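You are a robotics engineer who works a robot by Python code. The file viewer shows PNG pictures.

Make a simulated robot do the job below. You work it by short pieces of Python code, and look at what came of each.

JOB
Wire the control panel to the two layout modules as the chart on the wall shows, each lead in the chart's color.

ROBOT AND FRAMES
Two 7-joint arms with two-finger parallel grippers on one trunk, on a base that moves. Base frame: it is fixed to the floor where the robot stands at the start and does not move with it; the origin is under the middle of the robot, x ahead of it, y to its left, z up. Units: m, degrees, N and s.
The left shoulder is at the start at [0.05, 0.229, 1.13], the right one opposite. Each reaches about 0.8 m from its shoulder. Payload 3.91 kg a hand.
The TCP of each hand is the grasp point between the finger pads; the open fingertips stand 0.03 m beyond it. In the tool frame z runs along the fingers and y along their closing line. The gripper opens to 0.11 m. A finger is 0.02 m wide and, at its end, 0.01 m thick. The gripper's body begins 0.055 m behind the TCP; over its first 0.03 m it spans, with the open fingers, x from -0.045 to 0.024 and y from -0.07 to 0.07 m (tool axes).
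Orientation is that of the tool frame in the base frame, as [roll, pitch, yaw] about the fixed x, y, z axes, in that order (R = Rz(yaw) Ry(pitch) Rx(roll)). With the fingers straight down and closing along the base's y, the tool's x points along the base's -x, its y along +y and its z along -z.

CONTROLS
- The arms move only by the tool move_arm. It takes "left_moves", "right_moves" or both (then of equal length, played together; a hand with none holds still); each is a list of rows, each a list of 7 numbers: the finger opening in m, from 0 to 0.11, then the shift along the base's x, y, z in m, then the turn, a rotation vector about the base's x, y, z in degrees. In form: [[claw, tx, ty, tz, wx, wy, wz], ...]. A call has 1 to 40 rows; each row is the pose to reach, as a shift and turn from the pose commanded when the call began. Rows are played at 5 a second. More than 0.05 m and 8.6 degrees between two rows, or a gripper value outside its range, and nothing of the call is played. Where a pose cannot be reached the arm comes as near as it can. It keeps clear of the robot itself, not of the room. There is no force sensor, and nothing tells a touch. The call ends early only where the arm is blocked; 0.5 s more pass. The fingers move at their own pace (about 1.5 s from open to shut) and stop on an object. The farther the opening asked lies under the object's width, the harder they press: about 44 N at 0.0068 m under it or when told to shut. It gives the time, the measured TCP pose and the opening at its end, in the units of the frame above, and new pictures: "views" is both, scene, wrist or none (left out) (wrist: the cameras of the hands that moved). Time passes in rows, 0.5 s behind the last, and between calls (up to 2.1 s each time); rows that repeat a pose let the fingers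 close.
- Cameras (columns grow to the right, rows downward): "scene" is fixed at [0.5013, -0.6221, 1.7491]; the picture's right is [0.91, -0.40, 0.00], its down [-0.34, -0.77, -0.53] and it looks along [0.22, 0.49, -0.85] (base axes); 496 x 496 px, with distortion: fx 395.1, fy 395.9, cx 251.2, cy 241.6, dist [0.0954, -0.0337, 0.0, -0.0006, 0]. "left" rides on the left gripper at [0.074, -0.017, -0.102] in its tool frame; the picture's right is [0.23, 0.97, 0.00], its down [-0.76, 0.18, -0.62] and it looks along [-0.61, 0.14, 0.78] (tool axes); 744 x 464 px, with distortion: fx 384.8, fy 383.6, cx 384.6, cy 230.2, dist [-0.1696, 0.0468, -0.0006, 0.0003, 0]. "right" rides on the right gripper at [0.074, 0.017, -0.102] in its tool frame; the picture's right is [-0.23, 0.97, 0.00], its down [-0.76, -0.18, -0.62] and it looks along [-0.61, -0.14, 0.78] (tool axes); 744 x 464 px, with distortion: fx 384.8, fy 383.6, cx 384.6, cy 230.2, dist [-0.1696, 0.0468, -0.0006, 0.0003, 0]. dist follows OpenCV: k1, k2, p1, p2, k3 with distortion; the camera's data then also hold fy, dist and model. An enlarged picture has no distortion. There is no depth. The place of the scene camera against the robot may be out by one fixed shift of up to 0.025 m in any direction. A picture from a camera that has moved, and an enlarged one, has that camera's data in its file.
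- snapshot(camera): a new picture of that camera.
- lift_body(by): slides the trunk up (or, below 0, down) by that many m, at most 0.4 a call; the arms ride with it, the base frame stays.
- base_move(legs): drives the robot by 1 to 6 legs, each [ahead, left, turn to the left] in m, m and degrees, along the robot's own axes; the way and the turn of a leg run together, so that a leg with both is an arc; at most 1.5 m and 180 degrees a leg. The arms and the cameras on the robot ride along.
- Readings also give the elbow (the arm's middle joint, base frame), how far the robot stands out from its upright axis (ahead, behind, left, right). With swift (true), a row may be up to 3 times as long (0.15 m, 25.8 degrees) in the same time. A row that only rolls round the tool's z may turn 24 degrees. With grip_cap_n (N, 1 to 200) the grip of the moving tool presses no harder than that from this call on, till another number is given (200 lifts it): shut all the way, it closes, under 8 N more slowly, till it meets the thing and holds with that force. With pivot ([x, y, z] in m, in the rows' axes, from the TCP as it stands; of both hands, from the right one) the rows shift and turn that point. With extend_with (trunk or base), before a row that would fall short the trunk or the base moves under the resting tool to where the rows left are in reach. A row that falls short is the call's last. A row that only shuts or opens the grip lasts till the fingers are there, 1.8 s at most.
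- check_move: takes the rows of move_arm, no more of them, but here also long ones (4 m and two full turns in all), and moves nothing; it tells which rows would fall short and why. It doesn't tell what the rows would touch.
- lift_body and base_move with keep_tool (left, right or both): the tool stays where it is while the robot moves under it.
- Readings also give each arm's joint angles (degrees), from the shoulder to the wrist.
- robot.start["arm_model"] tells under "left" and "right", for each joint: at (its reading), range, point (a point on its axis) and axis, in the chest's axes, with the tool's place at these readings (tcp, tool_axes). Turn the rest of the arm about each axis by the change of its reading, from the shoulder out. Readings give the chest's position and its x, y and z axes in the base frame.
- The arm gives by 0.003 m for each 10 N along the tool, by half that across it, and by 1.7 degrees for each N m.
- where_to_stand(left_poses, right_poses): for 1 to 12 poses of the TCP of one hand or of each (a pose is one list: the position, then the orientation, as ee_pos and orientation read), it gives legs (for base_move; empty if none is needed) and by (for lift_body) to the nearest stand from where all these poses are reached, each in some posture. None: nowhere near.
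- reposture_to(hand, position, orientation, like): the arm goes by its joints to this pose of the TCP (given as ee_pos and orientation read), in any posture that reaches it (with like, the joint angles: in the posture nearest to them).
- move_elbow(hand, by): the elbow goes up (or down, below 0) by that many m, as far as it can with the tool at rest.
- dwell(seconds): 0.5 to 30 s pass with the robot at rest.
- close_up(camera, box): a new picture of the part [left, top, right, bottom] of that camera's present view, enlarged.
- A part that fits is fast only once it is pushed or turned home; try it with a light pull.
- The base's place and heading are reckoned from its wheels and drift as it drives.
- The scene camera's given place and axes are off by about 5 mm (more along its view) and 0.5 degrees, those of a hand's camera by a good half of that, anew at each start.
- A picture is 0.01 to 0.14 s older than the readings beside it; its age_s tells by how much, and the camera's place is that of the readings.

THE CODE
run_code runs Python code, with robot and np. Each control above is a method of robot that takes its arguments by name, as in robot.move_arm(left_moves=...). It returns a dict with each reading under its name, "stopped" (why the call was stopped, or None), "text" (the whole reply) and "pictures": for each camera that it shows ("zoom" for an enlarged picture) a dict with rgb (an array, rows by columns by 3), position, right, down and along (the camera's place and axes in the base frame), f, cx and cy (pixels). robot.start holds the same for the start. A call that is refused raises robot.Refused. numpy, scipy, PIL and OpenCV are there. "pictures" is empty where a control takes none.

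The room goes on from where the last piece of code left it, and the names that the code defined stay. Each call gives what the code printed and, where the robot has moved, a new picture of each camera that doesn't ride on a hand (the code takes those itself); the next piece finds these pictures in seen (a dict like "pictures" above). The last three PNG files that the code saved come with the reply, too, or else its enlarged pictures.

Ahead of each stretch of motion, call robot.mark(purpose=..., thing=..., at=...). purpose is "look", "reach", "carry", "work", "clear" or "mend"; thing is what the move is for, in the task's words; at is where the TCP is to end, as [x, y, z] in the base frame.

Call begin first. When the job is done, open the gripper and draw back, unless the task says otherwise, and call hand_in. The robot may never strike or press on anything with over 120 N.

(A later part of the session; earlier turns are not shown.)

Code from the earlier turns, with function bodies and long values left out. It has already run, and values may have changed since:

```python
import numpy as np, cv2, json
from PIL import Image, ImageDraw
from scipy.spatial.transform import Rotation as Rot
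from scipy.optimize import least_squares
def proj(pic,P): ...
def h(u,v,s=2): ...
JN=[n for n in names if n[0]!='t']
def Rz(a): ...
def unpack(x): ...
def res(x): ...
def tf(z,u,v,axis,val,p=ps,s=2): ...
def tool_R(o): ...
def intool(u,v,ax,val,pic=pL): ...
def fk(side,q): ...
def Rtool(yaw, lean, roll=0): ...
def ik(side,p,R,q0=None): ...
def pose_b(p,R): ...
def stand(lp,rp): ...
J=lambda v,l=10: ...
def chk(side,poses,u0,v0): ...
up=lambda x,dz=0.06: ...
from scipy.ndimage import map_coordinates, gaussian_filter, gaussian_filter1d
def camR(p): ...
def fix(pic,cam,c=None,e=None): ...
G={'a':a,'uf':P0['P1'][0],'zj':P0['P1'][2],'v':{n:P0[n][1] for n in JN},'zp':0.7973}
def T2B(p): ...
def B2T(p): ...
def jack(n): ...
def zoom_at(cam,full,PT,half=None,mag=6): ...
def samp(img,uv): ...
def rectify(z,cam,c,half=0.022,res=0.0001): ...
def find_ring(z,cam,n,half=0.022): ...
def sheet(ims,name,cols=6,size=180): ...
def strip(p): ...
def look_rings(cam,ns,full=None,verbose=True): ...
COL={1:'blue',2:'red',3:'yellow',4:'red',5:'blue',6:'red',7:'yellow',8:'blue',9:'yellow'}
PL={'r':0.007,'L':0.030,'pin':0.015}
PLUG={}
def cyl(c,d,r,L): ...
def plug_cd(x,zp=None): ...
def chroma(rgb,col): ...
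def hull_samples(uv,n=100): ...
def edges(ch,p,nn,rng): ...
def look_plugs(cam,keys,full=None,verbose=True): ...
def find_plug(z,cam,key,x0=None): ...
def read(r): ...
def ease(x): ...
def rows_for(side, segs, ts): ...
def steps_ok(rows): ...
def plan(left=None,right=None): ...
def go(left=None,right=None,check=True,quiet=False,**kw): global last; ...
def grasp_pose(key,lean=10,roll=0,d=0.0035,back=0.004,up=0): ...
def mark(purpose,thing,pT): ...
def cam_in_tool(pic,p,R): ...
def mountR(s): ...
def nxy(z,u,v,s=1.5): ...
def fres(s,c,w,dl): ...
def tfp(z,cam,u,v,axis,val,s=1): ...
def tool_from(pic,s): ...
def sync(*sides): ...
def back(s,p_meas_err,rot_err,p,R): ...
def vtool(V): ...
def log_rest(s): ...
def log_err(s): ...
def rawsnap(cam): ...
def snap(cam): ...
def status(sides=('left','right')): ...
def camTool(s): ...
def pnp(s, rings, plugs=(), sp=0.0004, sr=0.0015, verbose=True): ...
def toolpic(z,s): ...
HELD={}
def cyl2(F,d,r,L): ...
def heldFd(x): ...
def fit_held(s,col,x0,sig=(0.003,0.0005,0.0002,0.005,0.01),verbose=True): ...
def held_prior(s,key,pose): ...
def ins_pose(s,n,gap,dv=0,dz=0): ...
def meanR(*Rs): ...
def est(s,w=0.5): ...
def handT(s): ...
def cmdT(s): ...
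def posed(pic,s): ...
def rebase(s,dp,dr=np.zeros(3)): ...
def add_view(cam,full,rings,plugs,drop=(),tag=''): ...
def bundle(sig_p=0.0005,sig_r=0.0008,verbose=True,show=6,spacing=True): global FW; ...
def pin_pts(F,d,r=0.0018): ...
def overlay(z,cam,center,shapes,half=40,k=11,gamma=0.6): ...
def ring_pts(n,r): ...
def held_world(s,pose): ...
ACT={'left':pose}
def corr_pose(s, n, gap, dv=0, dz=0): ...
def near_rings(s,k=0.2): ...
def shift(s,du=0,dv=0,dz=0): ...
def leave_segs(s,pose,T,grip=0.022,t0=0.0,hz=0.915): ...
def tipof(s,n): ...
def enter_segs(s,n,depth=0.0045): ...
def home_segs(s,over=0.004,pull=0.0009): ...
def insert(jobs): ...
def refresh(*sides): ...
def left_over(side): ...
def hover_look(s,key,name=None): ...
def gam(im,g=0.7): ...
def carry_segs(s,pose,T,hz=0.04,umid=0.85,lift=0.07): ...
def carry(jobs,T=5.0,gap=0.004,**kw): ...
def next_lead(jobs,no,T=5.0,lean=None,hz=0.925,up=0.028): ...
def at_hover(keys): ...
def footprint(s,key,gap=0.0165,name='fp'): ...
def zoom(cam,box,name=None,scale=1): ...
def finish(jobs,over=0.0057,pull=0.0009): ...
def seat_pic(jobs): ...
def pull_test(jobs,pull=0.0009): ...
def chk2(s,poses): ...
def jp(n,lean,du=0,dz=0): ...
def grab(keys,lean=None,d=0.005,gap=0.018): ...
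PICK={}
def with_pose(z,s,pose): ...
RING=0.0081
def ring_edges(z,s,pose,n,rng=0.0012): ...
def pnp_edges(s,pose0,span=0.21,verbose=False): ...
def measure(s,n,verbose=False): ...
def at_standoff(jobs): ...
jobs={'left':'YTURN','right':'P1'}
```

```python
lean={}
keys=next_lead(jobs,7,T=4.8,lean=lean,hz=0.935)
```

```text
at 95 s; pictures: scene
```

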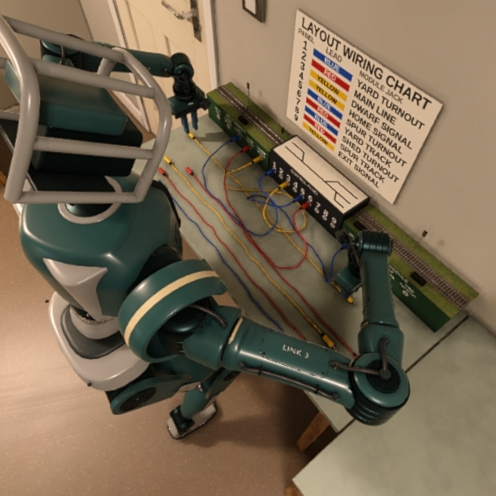

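```python
at_hover(keys)
def topview(name='top',zz=0.81,res=0.0008,ur=(0.56,0.93),vr=(0.28,-0.75),boxes=([140,110,340,310],[230,190,430,390],[190,150,390,350])):
    us=np.arange(ur[1],ur[0],-res); vs=np.arange(vr[0],vr[1],-res); V,U=np.meshgrid(vs,us); P=T2B(np.c_[U.ravel(),V.ravel(),np.full(U.size,zz)]); out=np.zeros(U.shape+(3,),np.uint8)
    for z in [snap('scene')]+[zoom('scene',b) for b in boxes]:
        uv=proj(fix(z,'scene'),P).reshape(U.shape+(2,)).astype(np.float32); m=(uv.min(2)>1)&(uv.max(2)<494); out[m]=cv2.remap(z['rgb'],uv[...,0],uv[...,1],cv2.INTER_CUBIC)[m]
    out=gam(out,0.8).copy()
    for v in np.arange(0.2,-0.75,-0.1): cv2.putText(out,'%.1f'%v,(int((vr[0]-v)/res)-12,out.shape[0]-4),0,0.4,(255,255,255),1)
    for u in (0.6,0.7,0.8,0.9): cv2.putText(out,'%.1f'%u,(2,int((ur[1]-u)/res)+4),0,0.4,(255,255,255),1)
    Image.fromarray(out).save(name+'.png')
topview()
```

```text
left cmd [0.8063 0.2107 0.86  ] err mm [0.7 0.7 0.2] deg [-0.   0.  -0.2] gap 0.0214 q [105, 70, -123, 91, -84, 71, -71]
right cmd [ 0.8054 -0.5237  0.86  ] err mm [ 0.2 -1.6  1.1] deg [ 0.3 -0.1 -0.1] gap 0.0213 q [85, 59, -97, 103, -94, 79, -47]
left 7L inl 1.00 r 0.0059 L 0.0280 rms 0.06 [ 0.  -0.6  0.8]
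left 3L inl 0.95 r 0.0059 L 0.0280 rms 0.04 [ 0.  -0.7 -0. ]
left pnp n 3 shift mm [-0.05  0.65 -0.08] deg [ 0.01  0.01 -0.02] res 0.3
right 7R inl 1.00 r 0.0059 L 0.0280 rms 0.10 [-0.2  0.5  0. ]
right 3R inl 0.99 r 0.0058 L 0.0280 rms 0.07 [0.  0.7 0.8]
right 2R inl 1.00 r 0.0058 L 0.0280 rms 0.08 [ 0.1  0.6 -0.5]
right pnp n 5 shift mm [ 0.21 -0.28  0.15] deg [-0.01  0.04  0.02] res 0.7
at 95 s; pictures: wr.png, top.png
```

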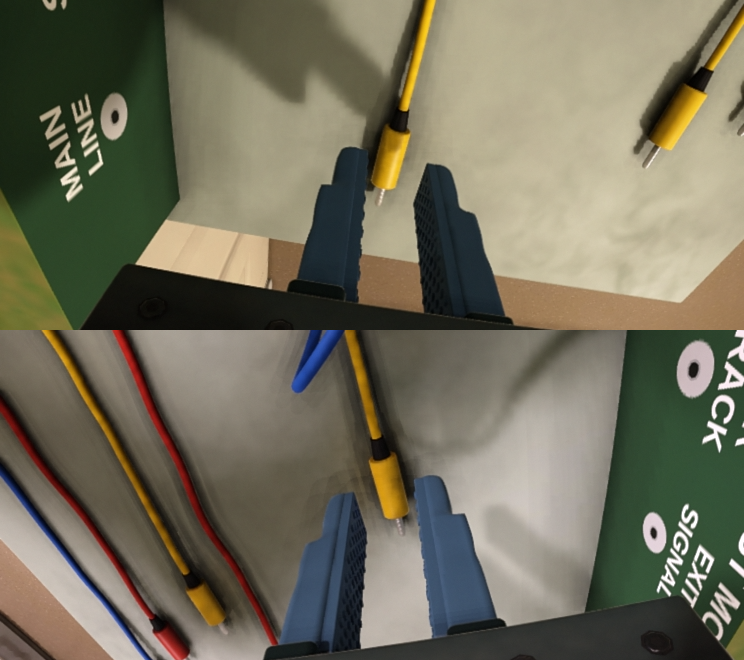

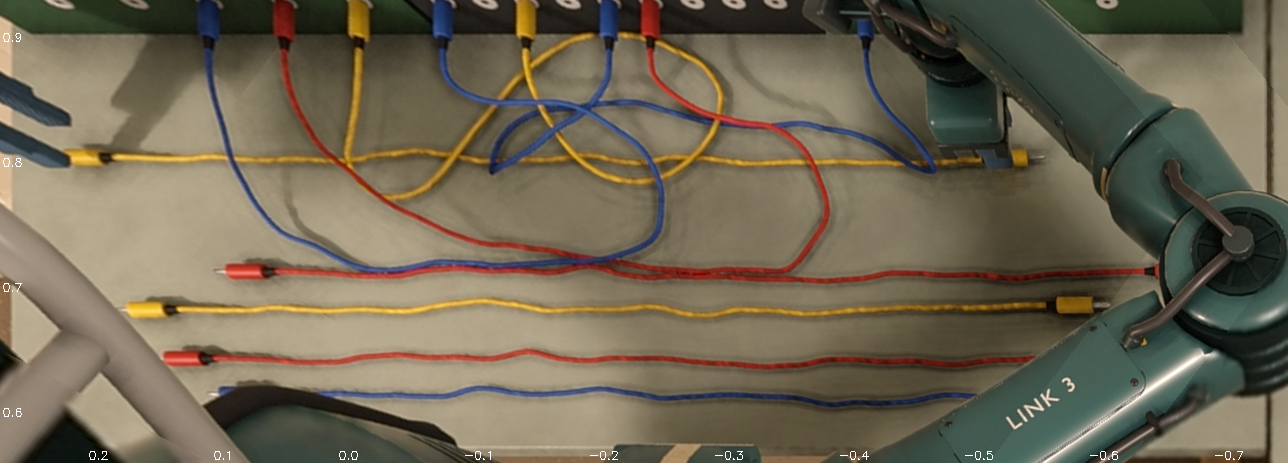

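```python
grab(keys,lean)
```

```text
left pnp n 2 shift mm [0.42 0.54 0.37] deg [ 0.   -0.01 -0.  ] res 0.1
left held: front [-18.81  -0.21  25.27] pitch,yaw [-0. -0.] prior [-18.8    0.    25.26] n 32 rms px 0.2
left gap 0.0105
right pnp n 2 shift mm [ 0.49 -0.55  0.59] deg [-0.01  0.    0.01] res 0.3
right held: front [-18.64   0.19  25.27] pitch,yaw [0.45 0.08] prior [-18.25   0.    25.27] n 31 rms px 0.4
right gap 0.0101
at 97 s; pictures: scene, held.png
```

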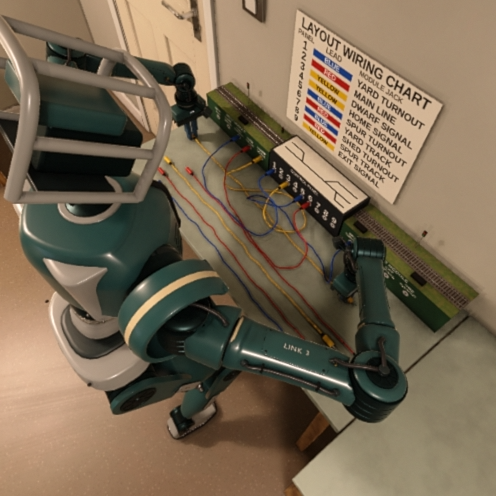

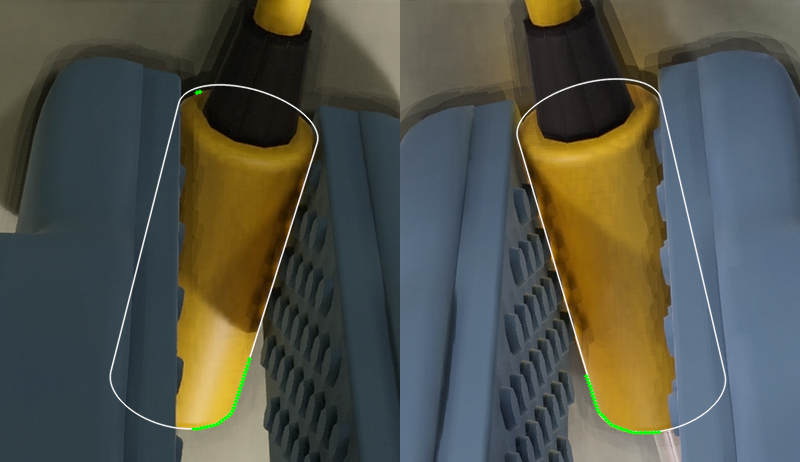

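```python
jobs={'left':'HOME','right':'P4'}
pl_=ins_pose('left','HOME',0.004); pr_=ins_pose('right','P4',0.004); p0,_=cmdT('right'); T=5.6
rs=[(p0+[0,0,0.012],None,None,0,0.6),(p0+[-0.06,0,0.012],None,None,0.2,1.4),(p0+[-0.06,0,0.09],None,None,1.0,2.2),
    (np.array([0.745,pr_[0][1],p0[2]+0.09]),pr_[1],None,1.4,4.4),(pr_[0]+[-0.003,0,0.05],None,None,2.8,4.7),(pr_[0],None,None,4.3,T)]
ls=carry_segs('left',pl_,4.4,hz=0.01,lift=0.04)
mark('carry','yellow lead to HOME SIGNAL and panel jack 4',pr_[0])
go(left=ls,right=rs,quiet=True)
```

```text
at 104 s; pictures: scene
```

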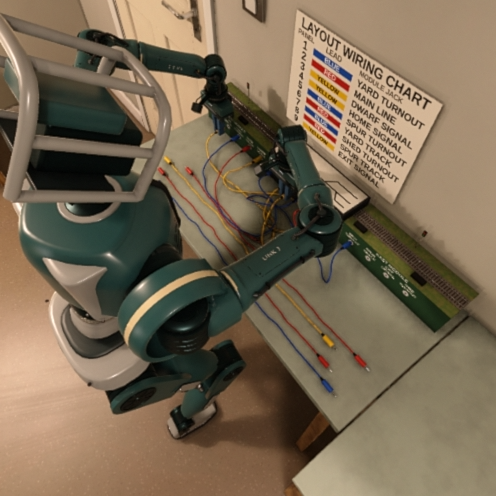

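```python
at_standoff(jobs)
```

```text
left cmd [0.8722 0.1419 0.8675] err mm [ 0.3 -0.4  0.6] deg [0.1 0.2 0.1] gap 0.0105 q [99, 55, -117, 81, -81, 71, -155]
right cmd [ 0.8722 -0.1937  0.8674] err mm [-0.8 -0.8 -0. ] deg [-0.2 -0.   0.1] gap 0.0101 q [84, 1, -95, 64, -92, 82, -117]
left {'MAIN': 90, 'HOME': 25, 'YTURN': 62, 'YTRACK': 63} mad 0.03 mm vs centres [ 0.4   0.31 -0.42]
left HOME rings 1 4 | tip-jack [-3.83  0.74 -0.15] dir deg [ 0.09 -0.2 ] | actual-cmd [ 0.17  0.72 -0.11] | slip [0.15 0.07]
right {'P1': 63, 'P2': 90, 'P3': 62, 'P4': 34, 'P6': 62, 'P7': 90, 'P8': 90, 'P9': 90} mad 0.03 mm vs centres [-0.   -0.04  0.03]
right P4 rings 4 8 | tip-jack [-4.17 -0.45  0.28] dir deg [0.08 0.02] | actual-cmd [-0.17 -0.47  0.27] | slip [ 0.15 -0.28]
at 104 s; pictures: wr.png, held.png
```

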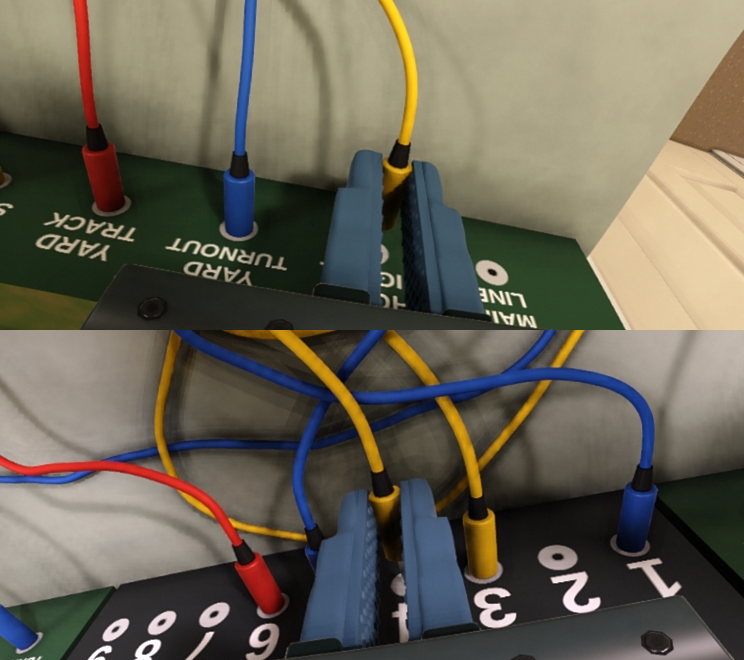

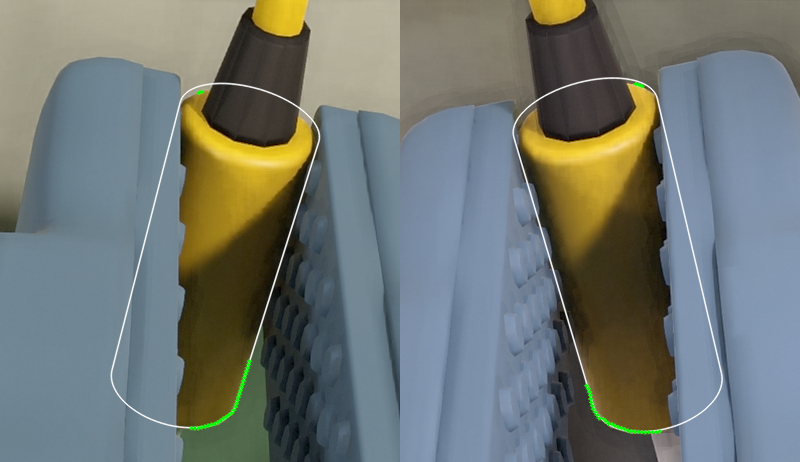

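```python
insert(jobs)
def scene_plugs():
    fS=snap('scene'); held=[HELD[s]['key'] for s in HELD]
    for k in left_over('L')+left_over('R'):
        if k in held: continue
        z=zoom_at('scene',fS,plug_cd(PLUG[k])[0],mag=6)
        try:
            o=find_plug(z,'scene',k); print(k,'inl %.2f'%o['inl'],np.round((o['x']-PLUG[k])*[1000,1000,57.3],1))
        except Exception as e: print(k,'-')
scene_plugs(); topview()
```

```text
left HOME rings 1 4 | tip-jack [ 3.29 -0.02  0.18] dir deg [-0.01  0.21] | actual-cmd [-1.05  0.71  0.02] | slip [0.21 0.04]
right P4 rings 4 8 | tip-jack [ 3.31  0.17 -0.42] dir deg [-0.   -0.08] | actual-cmd [-1.35 -0.3  -0.13] | slip [ 0.16 -0.05]
left HOME rings 1 4 | tip-jack [13.5  -0.01  0.15] dir deg [-0.04 -0.56] | actual-cmd [-5.23  0.72  0.18] | slip [0.27 0.04]
right P4 rings 4 9 | tip-jack [13.74  0.15 -0.41] dir deg [ 0.14 -0.58] | actual-cmd [-5.33 -0.34  0.  ] | slip [ 0.19 -0.18]
left HOME rings 1 4 | tip-jack [13.5  -0.    0.24] dir deg [-0.01  0.35] | actual-cmd [1.07 0.72 0.05] | slip [0.25 0.03]
right P4 rings 4 9 | tip-jack [13.74  0.14 -0.34] dir deg [0.   0.04] | actual-cmd [ 0.74 -0.32 -0.08] | slip [0.12 0.01]
seated and holding
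4L inl 1.00 [-0.  -0.6 -0.5]
3L inl 1.00 [-0.1 -0.2  0.4]
2L inl 1.00 [ 0.1 -0.4  0.3]
1L -
4R inl 1.00 [0.  0.4 0. ]
3R inl 0.98 [0.  0.3 0. ]
2R inl 0.99 [-0.1  0.4  0. ]
1R inl 0.99 [0.  0.4 0. ]
at 108 s; pictures: scene, seat.png, top.png
```

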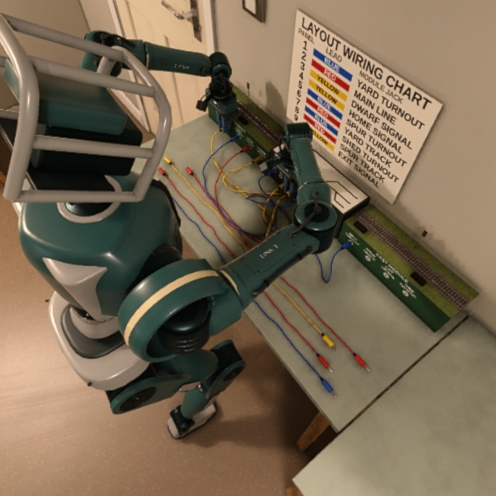

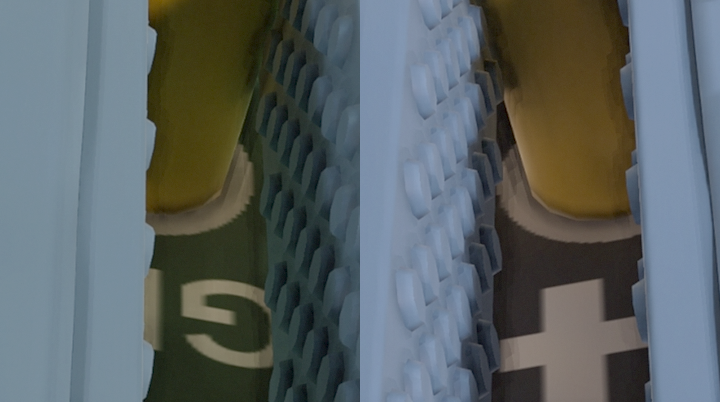

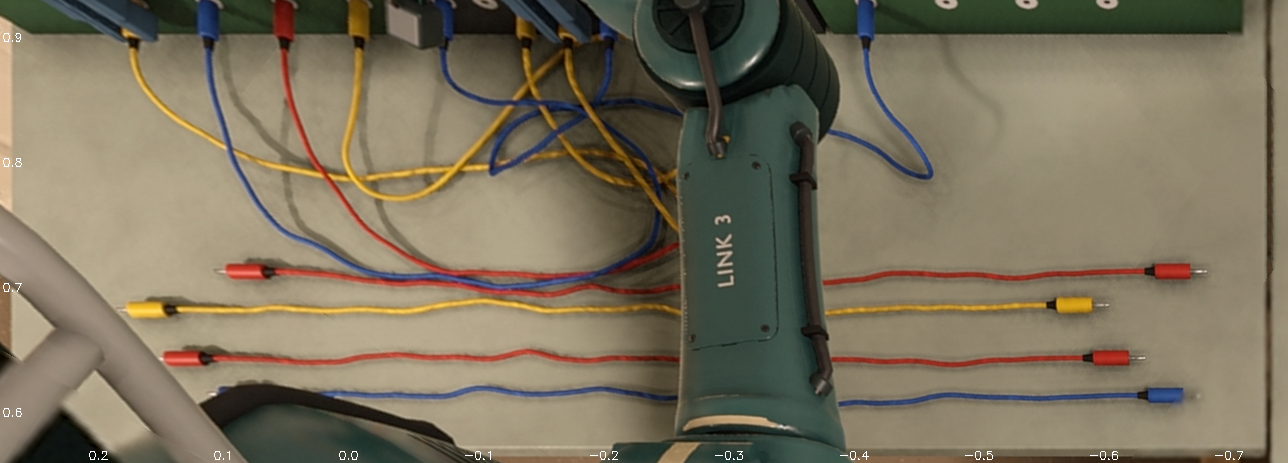

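```python
lean={'left':8}
keys=next_lead(jobs,4,T=5.0,lean=lean,hz=0.935)
```

```text
at 114 s; pictures: scene
```

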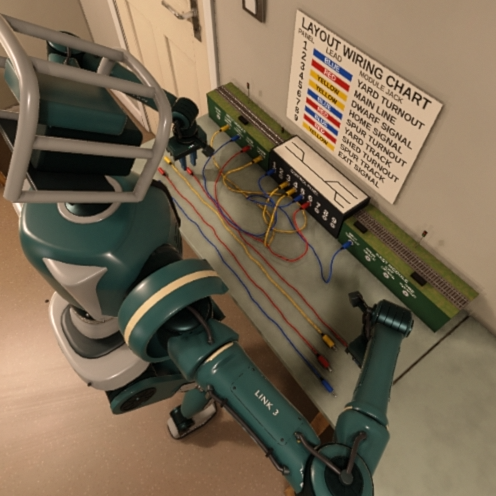

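```python
at_hover(keys); topview()
```

```text
left cmd [0.7146 0.0768 0.8598] err mm [0.5 1.  0.8] deg [ 0.2  0.1 -0.3] gap 0.0225 q [104, 67, -122, 125, -101, 78, -31]
right cmd [ 0.7147 -0.6541  0.86  ] err mm [-0.4  0.2  0.2] deg [0.4 0.  0. ] gap 0.0219 q [82, 86, -96, 112, -95, 77, -63]
left 4L inl 0.93 r 0.0059 L 0.0280 rms 0.10 [ 0.7 -0.9  0.2]
left 3L inl 0.81 r 0.0058 L 0.0280 rms 0.07 [ 0.6 -0.7  0.4]
left 2L inl 0.50 r 0.0059 L 0.0280 rms 0.06 [ 1.   0.6 -0.1]
left 1L inl 0.98 r 0.0058 L 0.0280 rms 0.05 [ 1.  -0.6 -0.1]
left pnp n 3 shift mm [-0.52  0.29  0.37] deg [-0.01  0.04 -0.03] res 1.5
right 4R inl 0.99 r 0.0058 L 0.0280 rms 0.08 [-0.2  0.5 -0.3]
right 2R inl 0.99 r 0.0059 L 0.0280 rms 0.09 [-0.3  0.2 -0. ]
right 1R inl 0.96 r 0.0058 L 0.0280 rms 0.05 [-0.1  0.4 -0.3]
right pnp n 3 shift mm [ 0.27 -0.28  0.15] deg [-0.01 -0.   -0.01] res 0.8
at 114 s; pictures: wr.png, top.png
```

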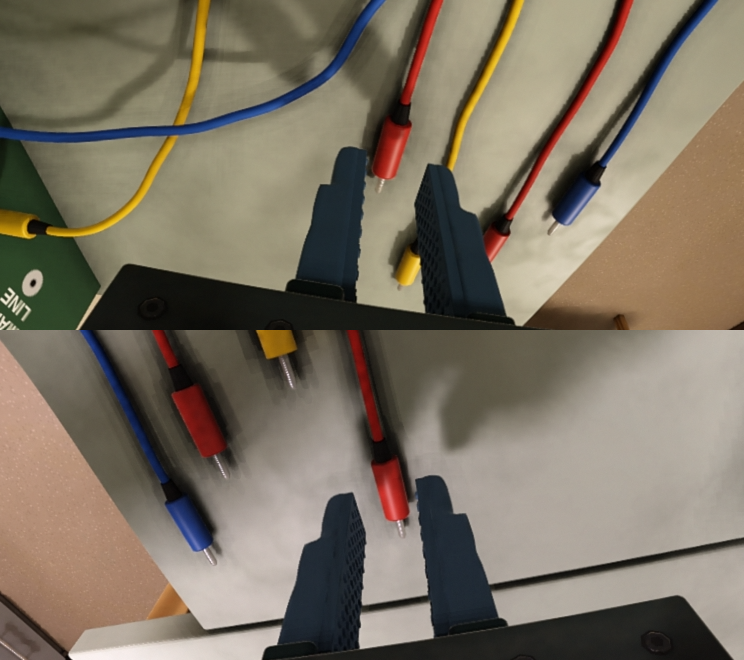

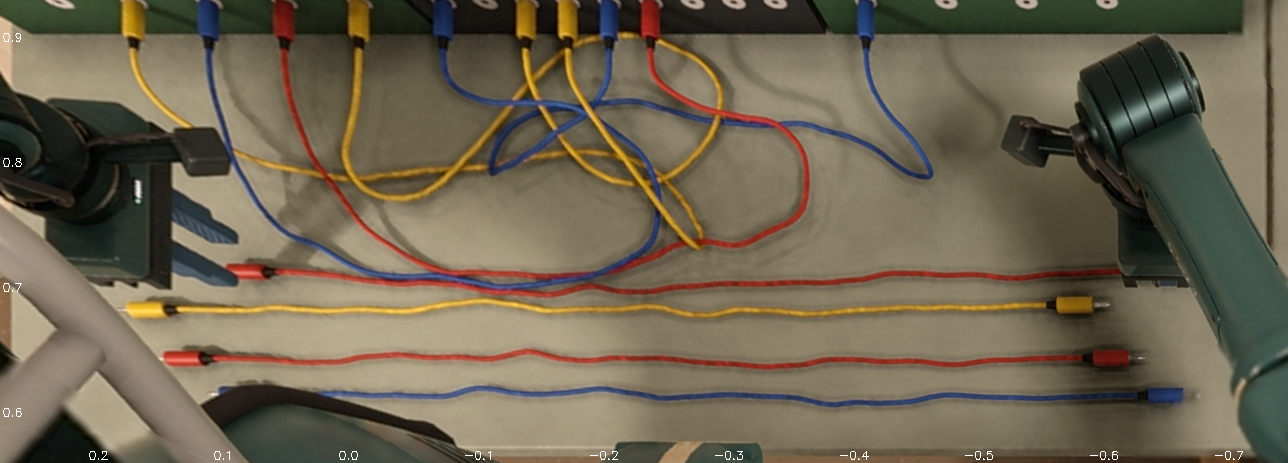

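```python
grab(keys,lean)
for s in PICK: print(s,[(q['key'],round(q['inl'],2),np.round((q['x']-PLUG[q['key']])*[1000,1000,57.3],1)) for q in PICK[s][2]],[(q['n'],round(q['inl'],2)) for q in PICK[s][1]])
```

```text
left pnp n 1 shift mm [0.05 0.49 0.37] deg [ 0.    0.01 -0.01] res 0.3
left held: front [-17.74  -0.07  28.08] pitch,yaw [ 7.72 -0.02] prior [-17.64   0.    28.07] n 32 rms px 0.2
left gap 0.0104
right pnp n 2 shift mm [-0.29 -0.04  0.25] deg [-0.    0.01 -0.  ] res 0.2
right held: front [-17.43   0.13  24.73] pitch,yaw [0.25 0.04] prior [-17.49   0.    24.72] n 31 rms px 0.3
right gap 0.0101
left [('2L', np.float64(0.26), array([ 0.3,  1.7, 10.2])), ('1L', np.float64(0.99), array([ 0.4, -0.9,  0.7]))] []
right [('2R', np.float64(0.96), array([0.5, 0.1, 0. ])), ('1R', np.float64(0.96), array([ 0.6,  0.2, -0.1]))] []
at 116 s; pictures: scene, held.png
```

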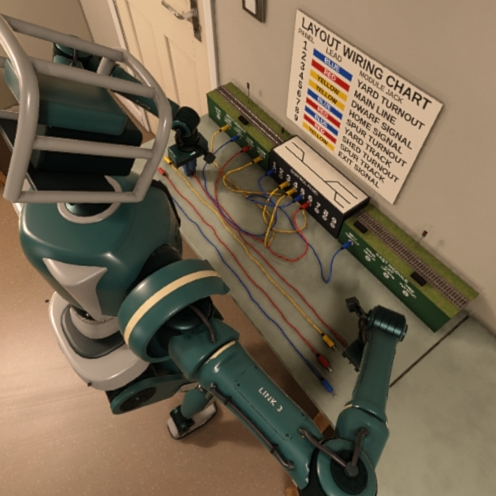

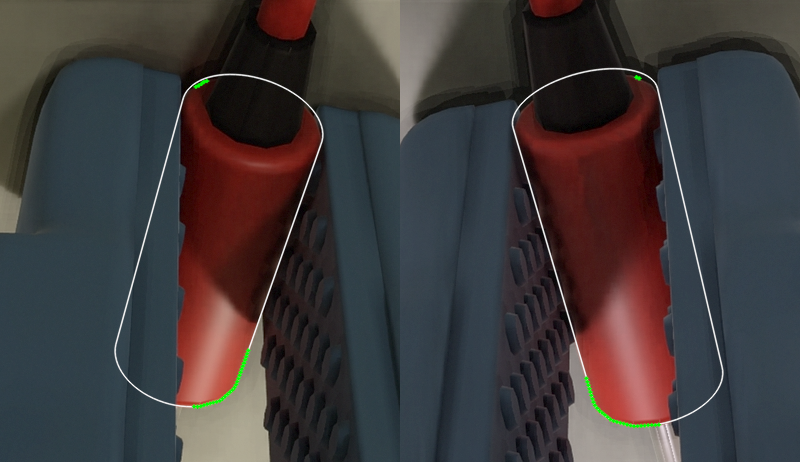

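```python
jobs={'left':'P8','right':'STRACK'}
carry(jobs,T=5.2,hz=0.05,lift=0.09)
```

```text
at 122 s; pictures: scene
```

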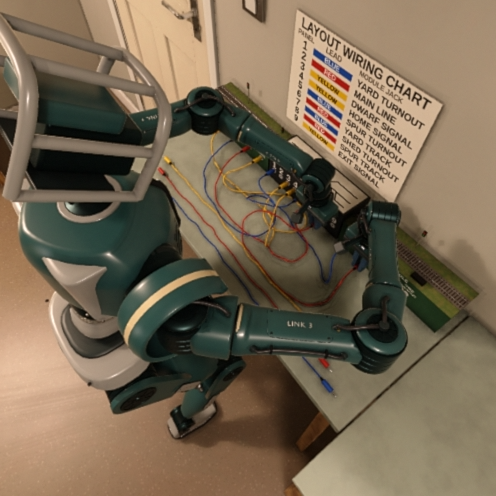

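```python
at_standoff(jobs)
```

```text
left cmd [ 0.8697 -0.3214  0.8677] err mm [0.3 0.3 0. ] deg [-0.3 -0.2 -0. ] gap 0.0104 q [90, -6, -105, 62, -90, 73, -109]
right cmd [ 0.8735 -0.4856  0.8669] err mm [ 0.5 -0.4 -0.8] deg [-0.2  0.2 -0.1] gap 0.0101 q [84, 45, -94, 86, -93, 81, -138]
left {'P2': 90, 'P3': 63, 'P4': 50, 'P5': 63, 'P6': 63, 'P8': 26, 'P9': 90, 'STURN': 62, 'STRACK': 73} mad 0.03 mm vs centres [ 0.06 -0.03  0.04]
left P8 rings 3 9 | tip-jack [-3.67  0.39 -0.22] dir deg [ 0.05 -0.01] | actual-cmd [ 0.33  0.38 -0.21] | slip [0.32 0.14]
right {'P9': 90, 'STURN': 63, 'STRACK': 34, 'EXIT': 90, 'SHED': 90} mad 0.03 mm vs centres [-0.02 -0.01 -0.  ]
right STRACK rings 3 5 | tip-jack [-3.96 -0.66 -0.8 ] dir deg [-0.17 -0.21] | actual-cmd [ 0.04 -0.62 -0.75] | slip [ 0.03 -0.07]
at 122 s; pictures: wr.png, held.png
```

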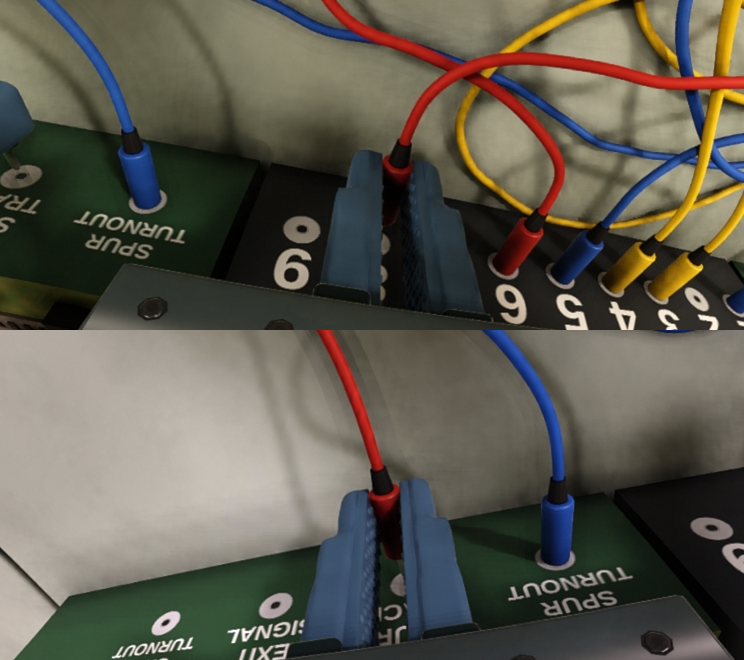

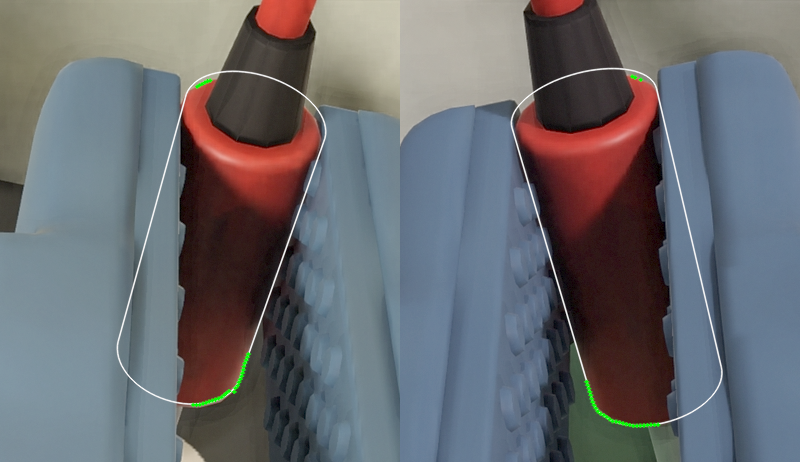

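```python
insert(jobs); scene_plugs(); topview()
```

```text
left P8 rings 2 9 | tip-jack [ 3.9   0.13 -0.47] dir deg [-0.06 -0.36] | actual-cmd [-0.27  0.52 -0.6 ] | slip [0.34 0.1 ]
right STRACK rings 3 5 | tip-jack [3.11 0.22 0.21] dir deg [-0.19 -0.22] | actual-cmd [-1.34 -0.36 -0.49] | slip [ 0.1 -0.1]
left P8 rings 2 9 | tip-jack [13.97  0.13 -0.55] dir deg [ 0.01 -0.82] | actual-cmd [-4.59  0.5  -0.57] | slip [0.32 0.04]
right STRACK rings 3 5 | tip-jack [13.33  0.16  0.18] dir deg [-0.22 -0.71] | actual-cmd [-5.53 -0.41 -0.41] | slip [ 0.15 -0.  ]
left P8 rings 2 9 | tip-jack [14.03  0.15 -0.48] dir deg [ 0.03 -0.05] | actual-cmd [ 1.29  0.52 -0.68] | slip [0.34 0.04]
right STRACK rings 3 5 | tip-jack [13.34  0.16  0.23] dir deg [-0.17  0.06] | actual-cmd [ 0.95 -0.42 -0.53] | slip [0.15 0.01]
seated and holding
3L inl 1.00 [ 0.  -0.2  1.1]
2L inl 1.00 [ 0.1 -0.4  0.2]
1L -
3R -
2R inl 0.99 [0.  0.6 0. ]
1R inl 0.99 [-0.   0.4  0. ]
at 126 s; pictures: scene, seat.png, top.png
```

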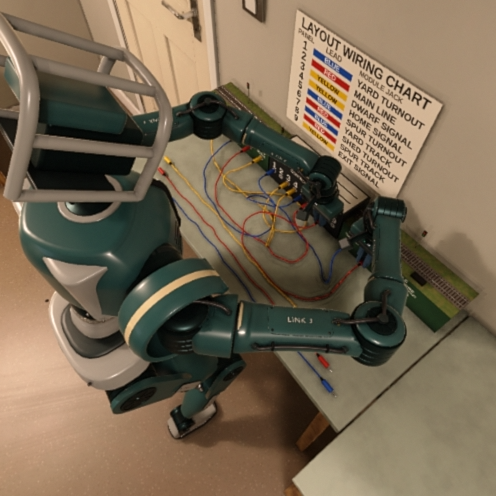

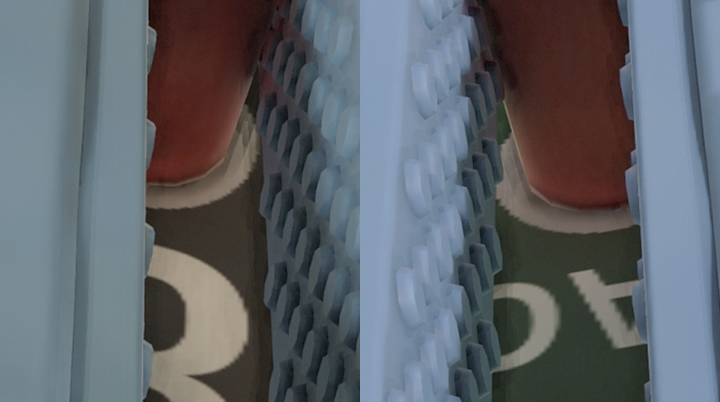

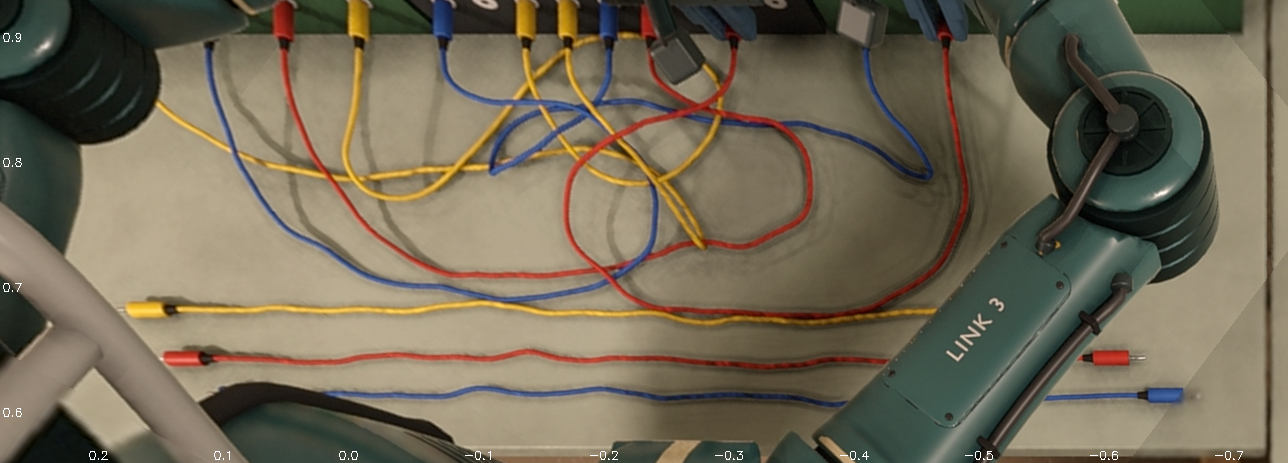

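```python
lean={'left':10}
keys=next_lead(jobs,3,T=5.2,lean=lean,hz=0.94)
```

```text
at 132 s; pictures: scene
```

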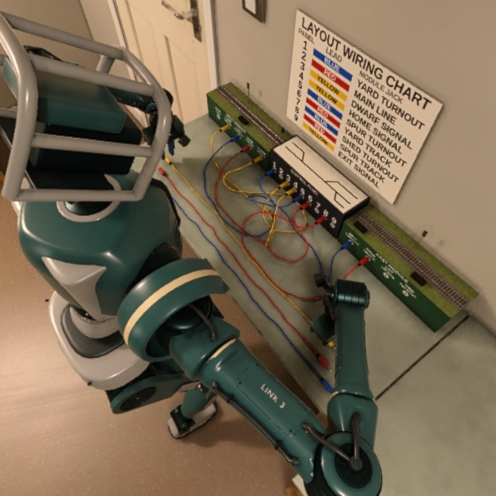

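```python
at_hover(keys)
```

```text
left cmd [0.684  0.1545 0.8596] err mm [ 1.4  1.8 -1. ] deg [-0.1  0.1  0.1] gap 0.0214 q [101, 84, -119, 126, -107, 81, -45]
right cmd [ 0.6876 -0.5754  0.86  ] err mm [ 0.3 -1.  -1.1] deg [ 0.1  0.1 -0.2] gap 0.0213 q [80, 82, -96, 125, -100, 77, -46]
left 3L inl 0.99 r 0.0059 L 0.0280 rms 0.06 [-0.1 -0.7  0.8]
left 2L inl 0.95 r 0.0059 L 0.0280 rms 0.12 [-0.4 -0.9  1.1]
left 1L inl 0.92 r 0.0059 L 0.0280 rms 0.03 [-0.6 -1.1 -0.1]
left pnp n 3 shift mm [ 0.13  1.12 -0.49] deg [ 0.01 -0.01  0.  ] res 0.7
right 3R inl 0.96 r 0.0059 L 0.0280 rms 0.07 [ 0.2  0.8 -0.5]
right pnp n 1 shift mm [-0.19 -0.54  0.28] deg [-0.  0. -0.] res 0.3
at 132 s; pictures: wr.png
```

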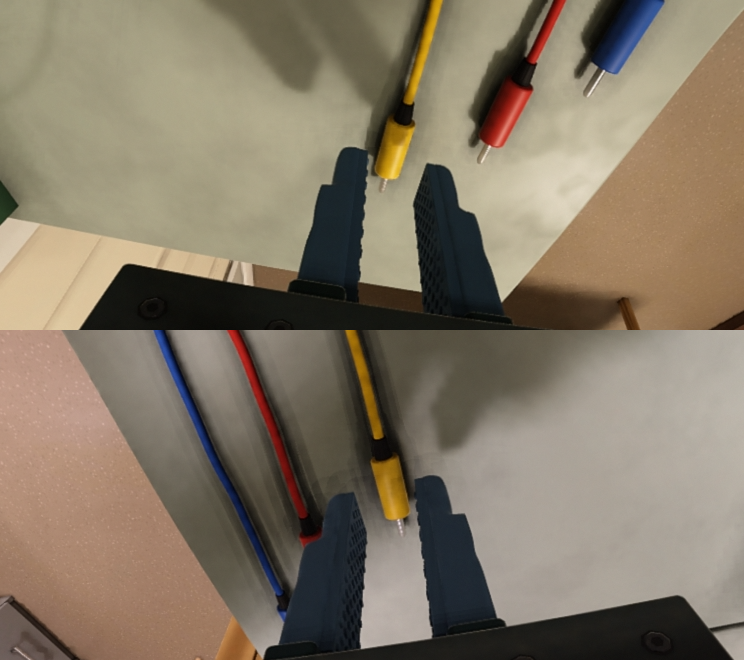

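```python
grab(keys,lean)
for s in PICK: print(s,[(q['key'],round(q['inl'],2),np.round((q['x']-PLUG[q['key']])*[1000,1000,57.3],1)) for q in PICK[s][2]],[(q['n'],round(q['inl'],2)) for q in PICK[s][1]])
status()
```

```text
left pnp n 2 shift mm [-0.38  0.84  0.61] deg [ 0.    0.01 -0.01] res 0.3
left held: front [-18.05  -0.11  31.3 ] pitch,yaw [10.19 -0.02] prior [-18.05   0.    31.29] n 31 rms px 0.2
left gap 0.0103
right held: front [-17.61   0.13  25.16] pitch,yaw [0. 0.] prior [-18.59   0.    25.15] n 37 rms px 0.4
right gap 0.0104
left [('2L', np.float64(1.0), array([ 0.8, -1.3, -0.5])), ('1L', np.float64(0.99), array([ 0.9, -1. ,  0.3]))] []
right [('2R', np.float64(0.37), array([-0.2,  0.5, -0.1]))] []
left cmd [0.6834 0.1524 0.8333] err mm [-0.4  0.8  0.4] deg [ 0.1 -0.  -0.1] gap 0.0103 q [97, 83, -120, 125, -110, 77, -42]
right cmd [ 0.6877 -0.5742  0.8318] err mm [ 0.3 -0.9 -0.2] deg [ 0.2 -0.2 -0.3] gap 0.0104 q [76, 81, -98, 124, -104, 73, -45]
at 134 s; pictures: scene, held.png
```

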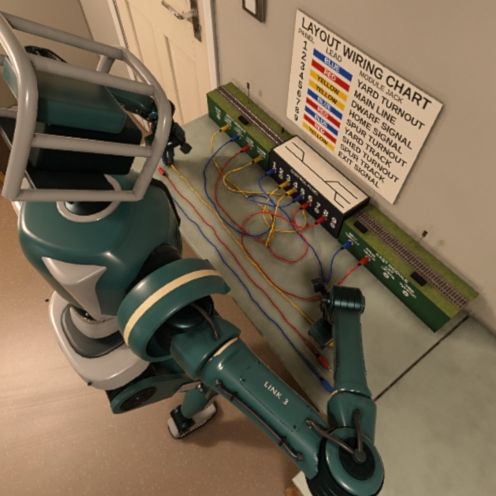

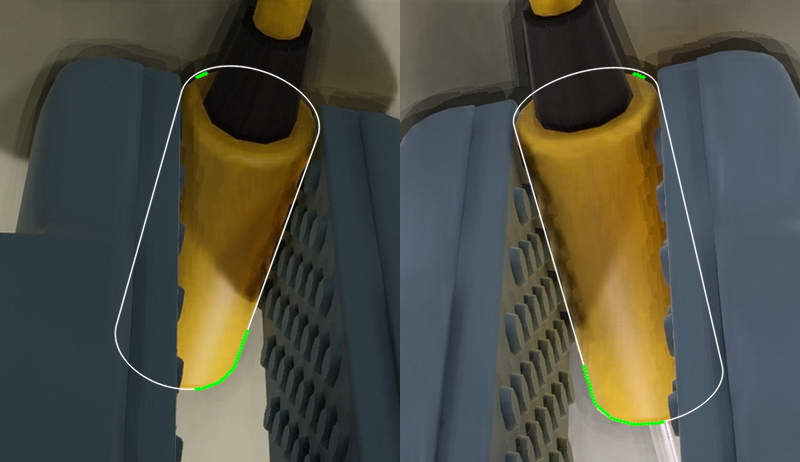

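```python
HELD['right']['x'],_,_=fit_held('right','yellow',np.r_[HELD['right']['x'][:2],0.0253,np.radians(0.1),0],sig=(0.003,0.0002,0.0001,0.002,0.003))
jobs={'left':'P9','right':'EXIT'}
carry(jobs,T=5.6,hz=0.055,lift=0.09)
```

```text
right held: front [-17.71   0.13  25.31] pitch,yaw [0.11 0.18] prior [-17.61   0.13  25.3 ] n 36 rms px 0.4
at 140 s; pictures: scene, 1234_zoom.png
```

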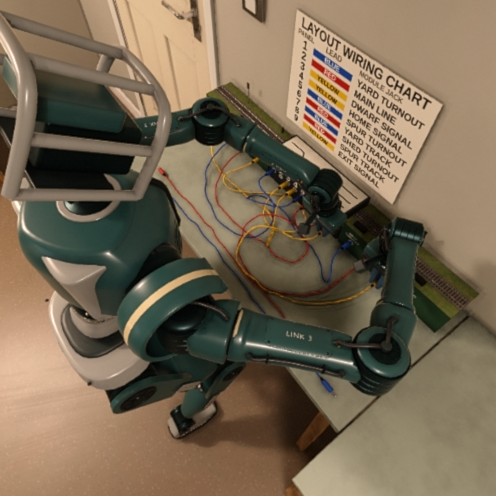

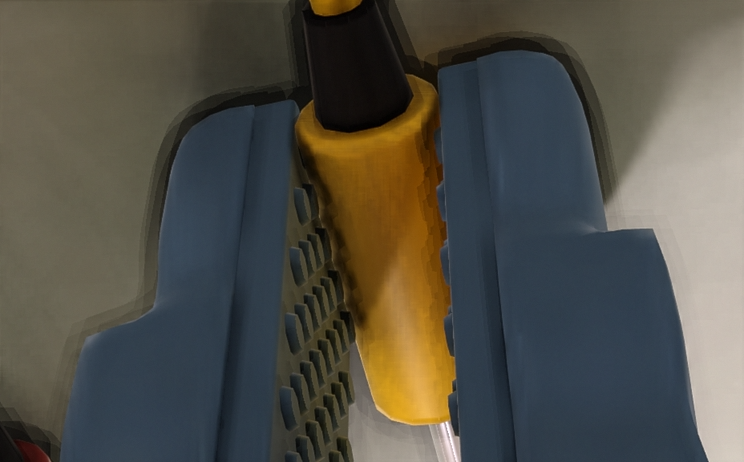

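```python
at_standoff(jobs)
```

```text
left cmd [ 0.8677 -0.3534  0.8699] err mm [ 0.3  0.6 -0.5] deg [-0.1 -0.   0.1] gap 0.0103 q [88, -11, -103, 57, -93, 74, -108]
right cmd [ 0.8732 -0.5476  0.8675] err mm [-0.9 -0.4  0.8] deg [-0.   0.2 -0.2] gap 0.01 q [84, 51, -94, 84, -92, 81, -146]
left {'P3': 63, 'P4': 62, 'P5': 64, 'P6': 61, 'P7': 90, 'P9': 30, 'STURN': 62, 'STRACK': 62} mad 0.03 mm vs centres [ 0.53  0.25 -0.4 ]
left P9 rings 1 8 | tip-jack [-2.92  0.47 -0.3 ] dir deg [ 0.14 -0.03] | actual-cmd [ 1.08  0.44 -0.29] | slip [0.37 0.28]
right {'STURN': 63, 'STRACK': 63, 'EXIT': 37, 'SHED': 90} mad 0.03 mm vs centres [-0.12  0.04  0.07]
right EXIT rings 1 4 | tip-jack [-4.25  0.18  0.43] dir deg [-0.14 -0.25] | actual-cmd [-0.25  0.22  0.49] | slip [ 0.05 -0.08]
at 140 s; pictures: wr.png, held.png
```

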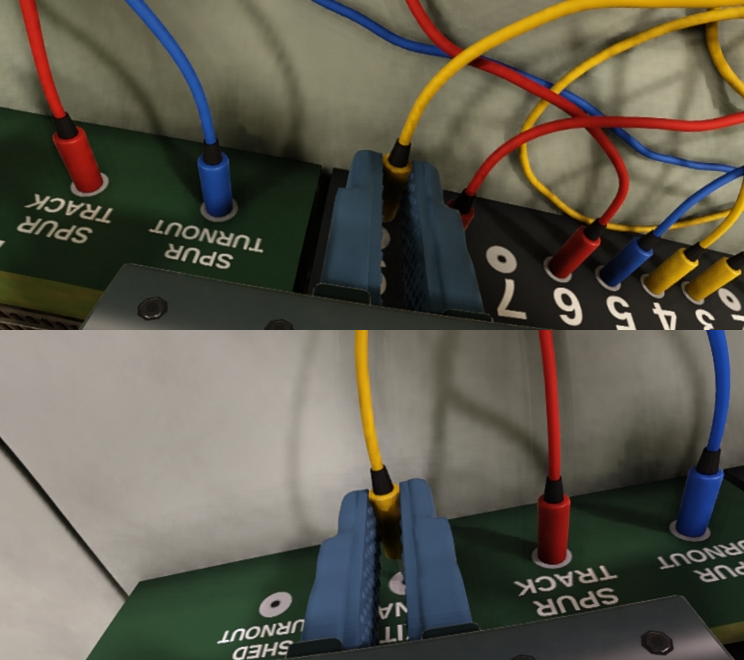

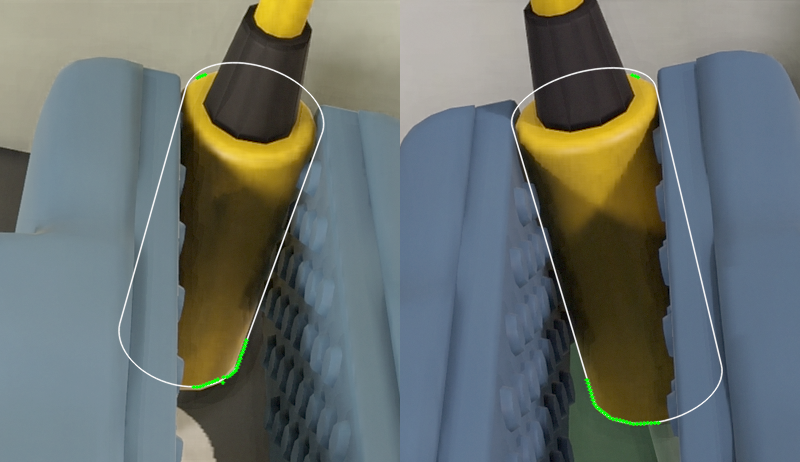

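```python
insert(jobs); scene_plugs(); topview()
```

```text
left P9 rings 1 8 | tip-jack [2.9  0.17 0.03] dir deg [-0.37 -0.16] | actual-cmd [-0.51  0.7  -0.22] | slip [0.45 0.24]
right EXIT rings 1 4 | tip-jack [ 3.96  0.19 -0.03] dir deg [-0.07  0.15] | actual-cmd [-0.79  0.43  0.42] | slip [ 0.04 -0.11]
left P9 rings 1 9 | tip-jack [13.15  0.12 -0.02] dir deg [-0.32 -0.8 ] | actual-cmd [-4.66  0.63 -0.12] | slip [0.37 0.  ]
right EXIT rings 1 4 | tip-jack [13.62  0.15 -0.1 ] dir deg [ 0.15 -0.6 ] | actual-cmd [-5.53  0.33  0.53] | slip [ 0.17 -0.11]
left P9 rings 1 9 | tip-jack [13.41  0.13  0.04] dir deg [-0.4   0.05] | actual-cmd [ 2.23  0.66 -0.26] | slip [0.35 0.  ]
right EXIT rings 1 4 | tip-jack [13.61  0.15 -0.02] dir deg [0.15 0.13] | actual-cmd [0.64 0.33 0.44] | slip [ 0.12 -0.06]
seated and holding
2L inl 1.00 [ 0.  -0.4 -0.8]
1L -
2R -
1R inl 1.00 [-0.   0.3  0. ]
at 144 s; pictures: scene, seat.png, top.png
```

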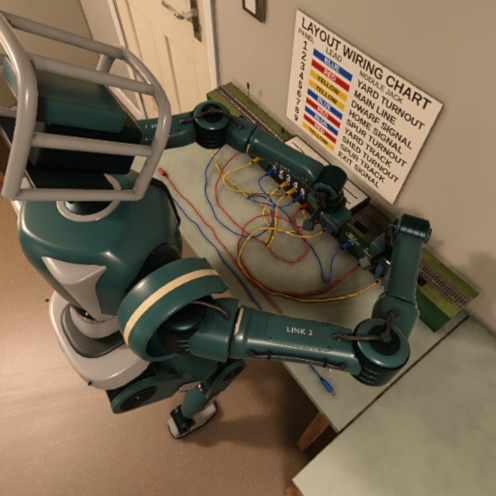

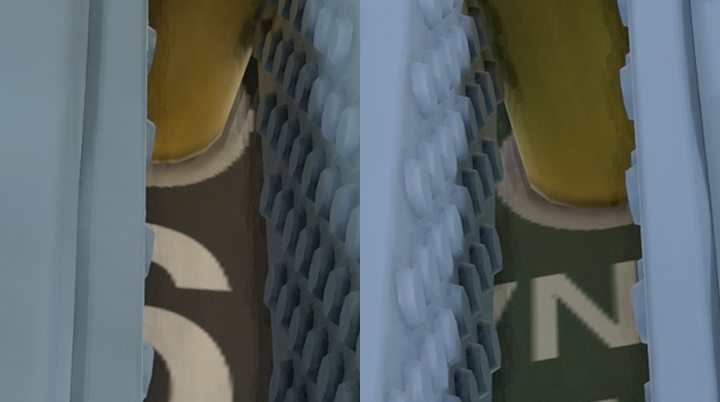

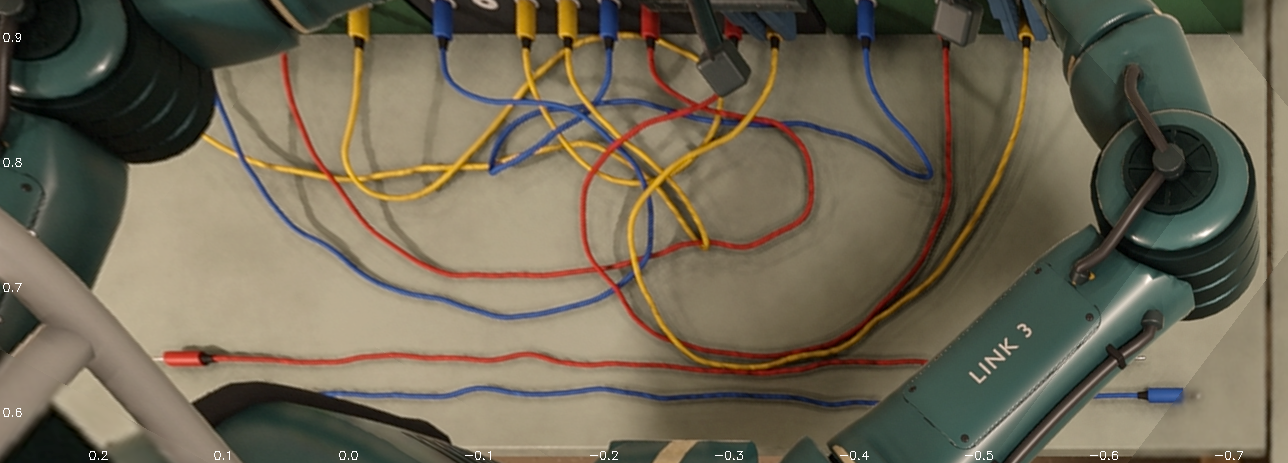

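```python
def leave_segs(s,pose,T,grip=0.022,t0=0.0,hz=0.915):
    p0,_=cmdT(s); p1=np.array([p0[0]-0.012,p0[1],hz]); p2=np.array([pose[0][0],pose[0][1],max(hz,pose[0][2])])
    return [(None,None,0.0185,t0,t0+0.2),(p1,None,None,t0+0.6,t0+1.6),(p2,pose[1],grip,t0+1.2,T-0.3),(pose[0],None,None,T-1.7,T)]
lean={'right':8}
for s,k in (('left','2L'),('right','2R')):
    rows=plan(**{s:leave_segs(s,grasp_pose(k,lean.get(s,0),0,d=0.0045,up=0.028),5.2,hz=0.94)})
    print(robot.check_move(**{s+'_moves':rows[s]})['text'])
keys=next_lead(jobs,2,T=5.2,lean=lean,hz=0.94)
```

```text
every row is in reach
every row is in reach
at 150 s; pictures: scene
```

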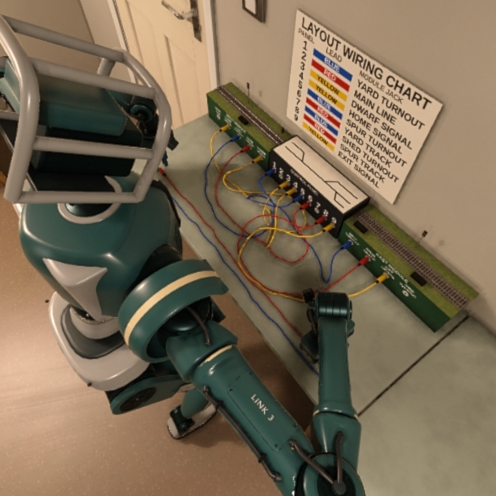

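```python
at_hover(keys)
```

```text
left cmd [0.6446 0.1299 0.86  ] err mm [-0.2  0.5  0. ] deg [ 0.2 -0.1 -0.3] gap 0.0217 q [95, 93, -112, 133, -102, 78, -47]
right cmd [ 0.6453 -0.601   0.8598] err mm [-0.8  0.3  0.5] deg [ 0.3  0.1 -0.1] gap 0.0217 q [82, 89, -100, 134, -107, 83, -42]
left 2L inl 0.99 r 0.0059 L 0.0280 rms 0.09 [ 0.4 -0.2 -0.2]
left 1L inl 0.99 r 0.0058 L 0.0280 rms 0.04 [ 0.4 -0.2  0. ]
left pnp n 2 shift mm [-0.35  0.16  0.11] deg [ 0.  0. -0.] res 0.2
right 2R inl 0.99 r 0.0058 L 0.0280 rms 0.06 [-0.1  0.3  0.2]
right pnp n 1 shift mm [ 0.14 -0.18  0.1 ] deg [-0. -0.  0.] res 0.1
at 150 s; pictures: wr.png
```

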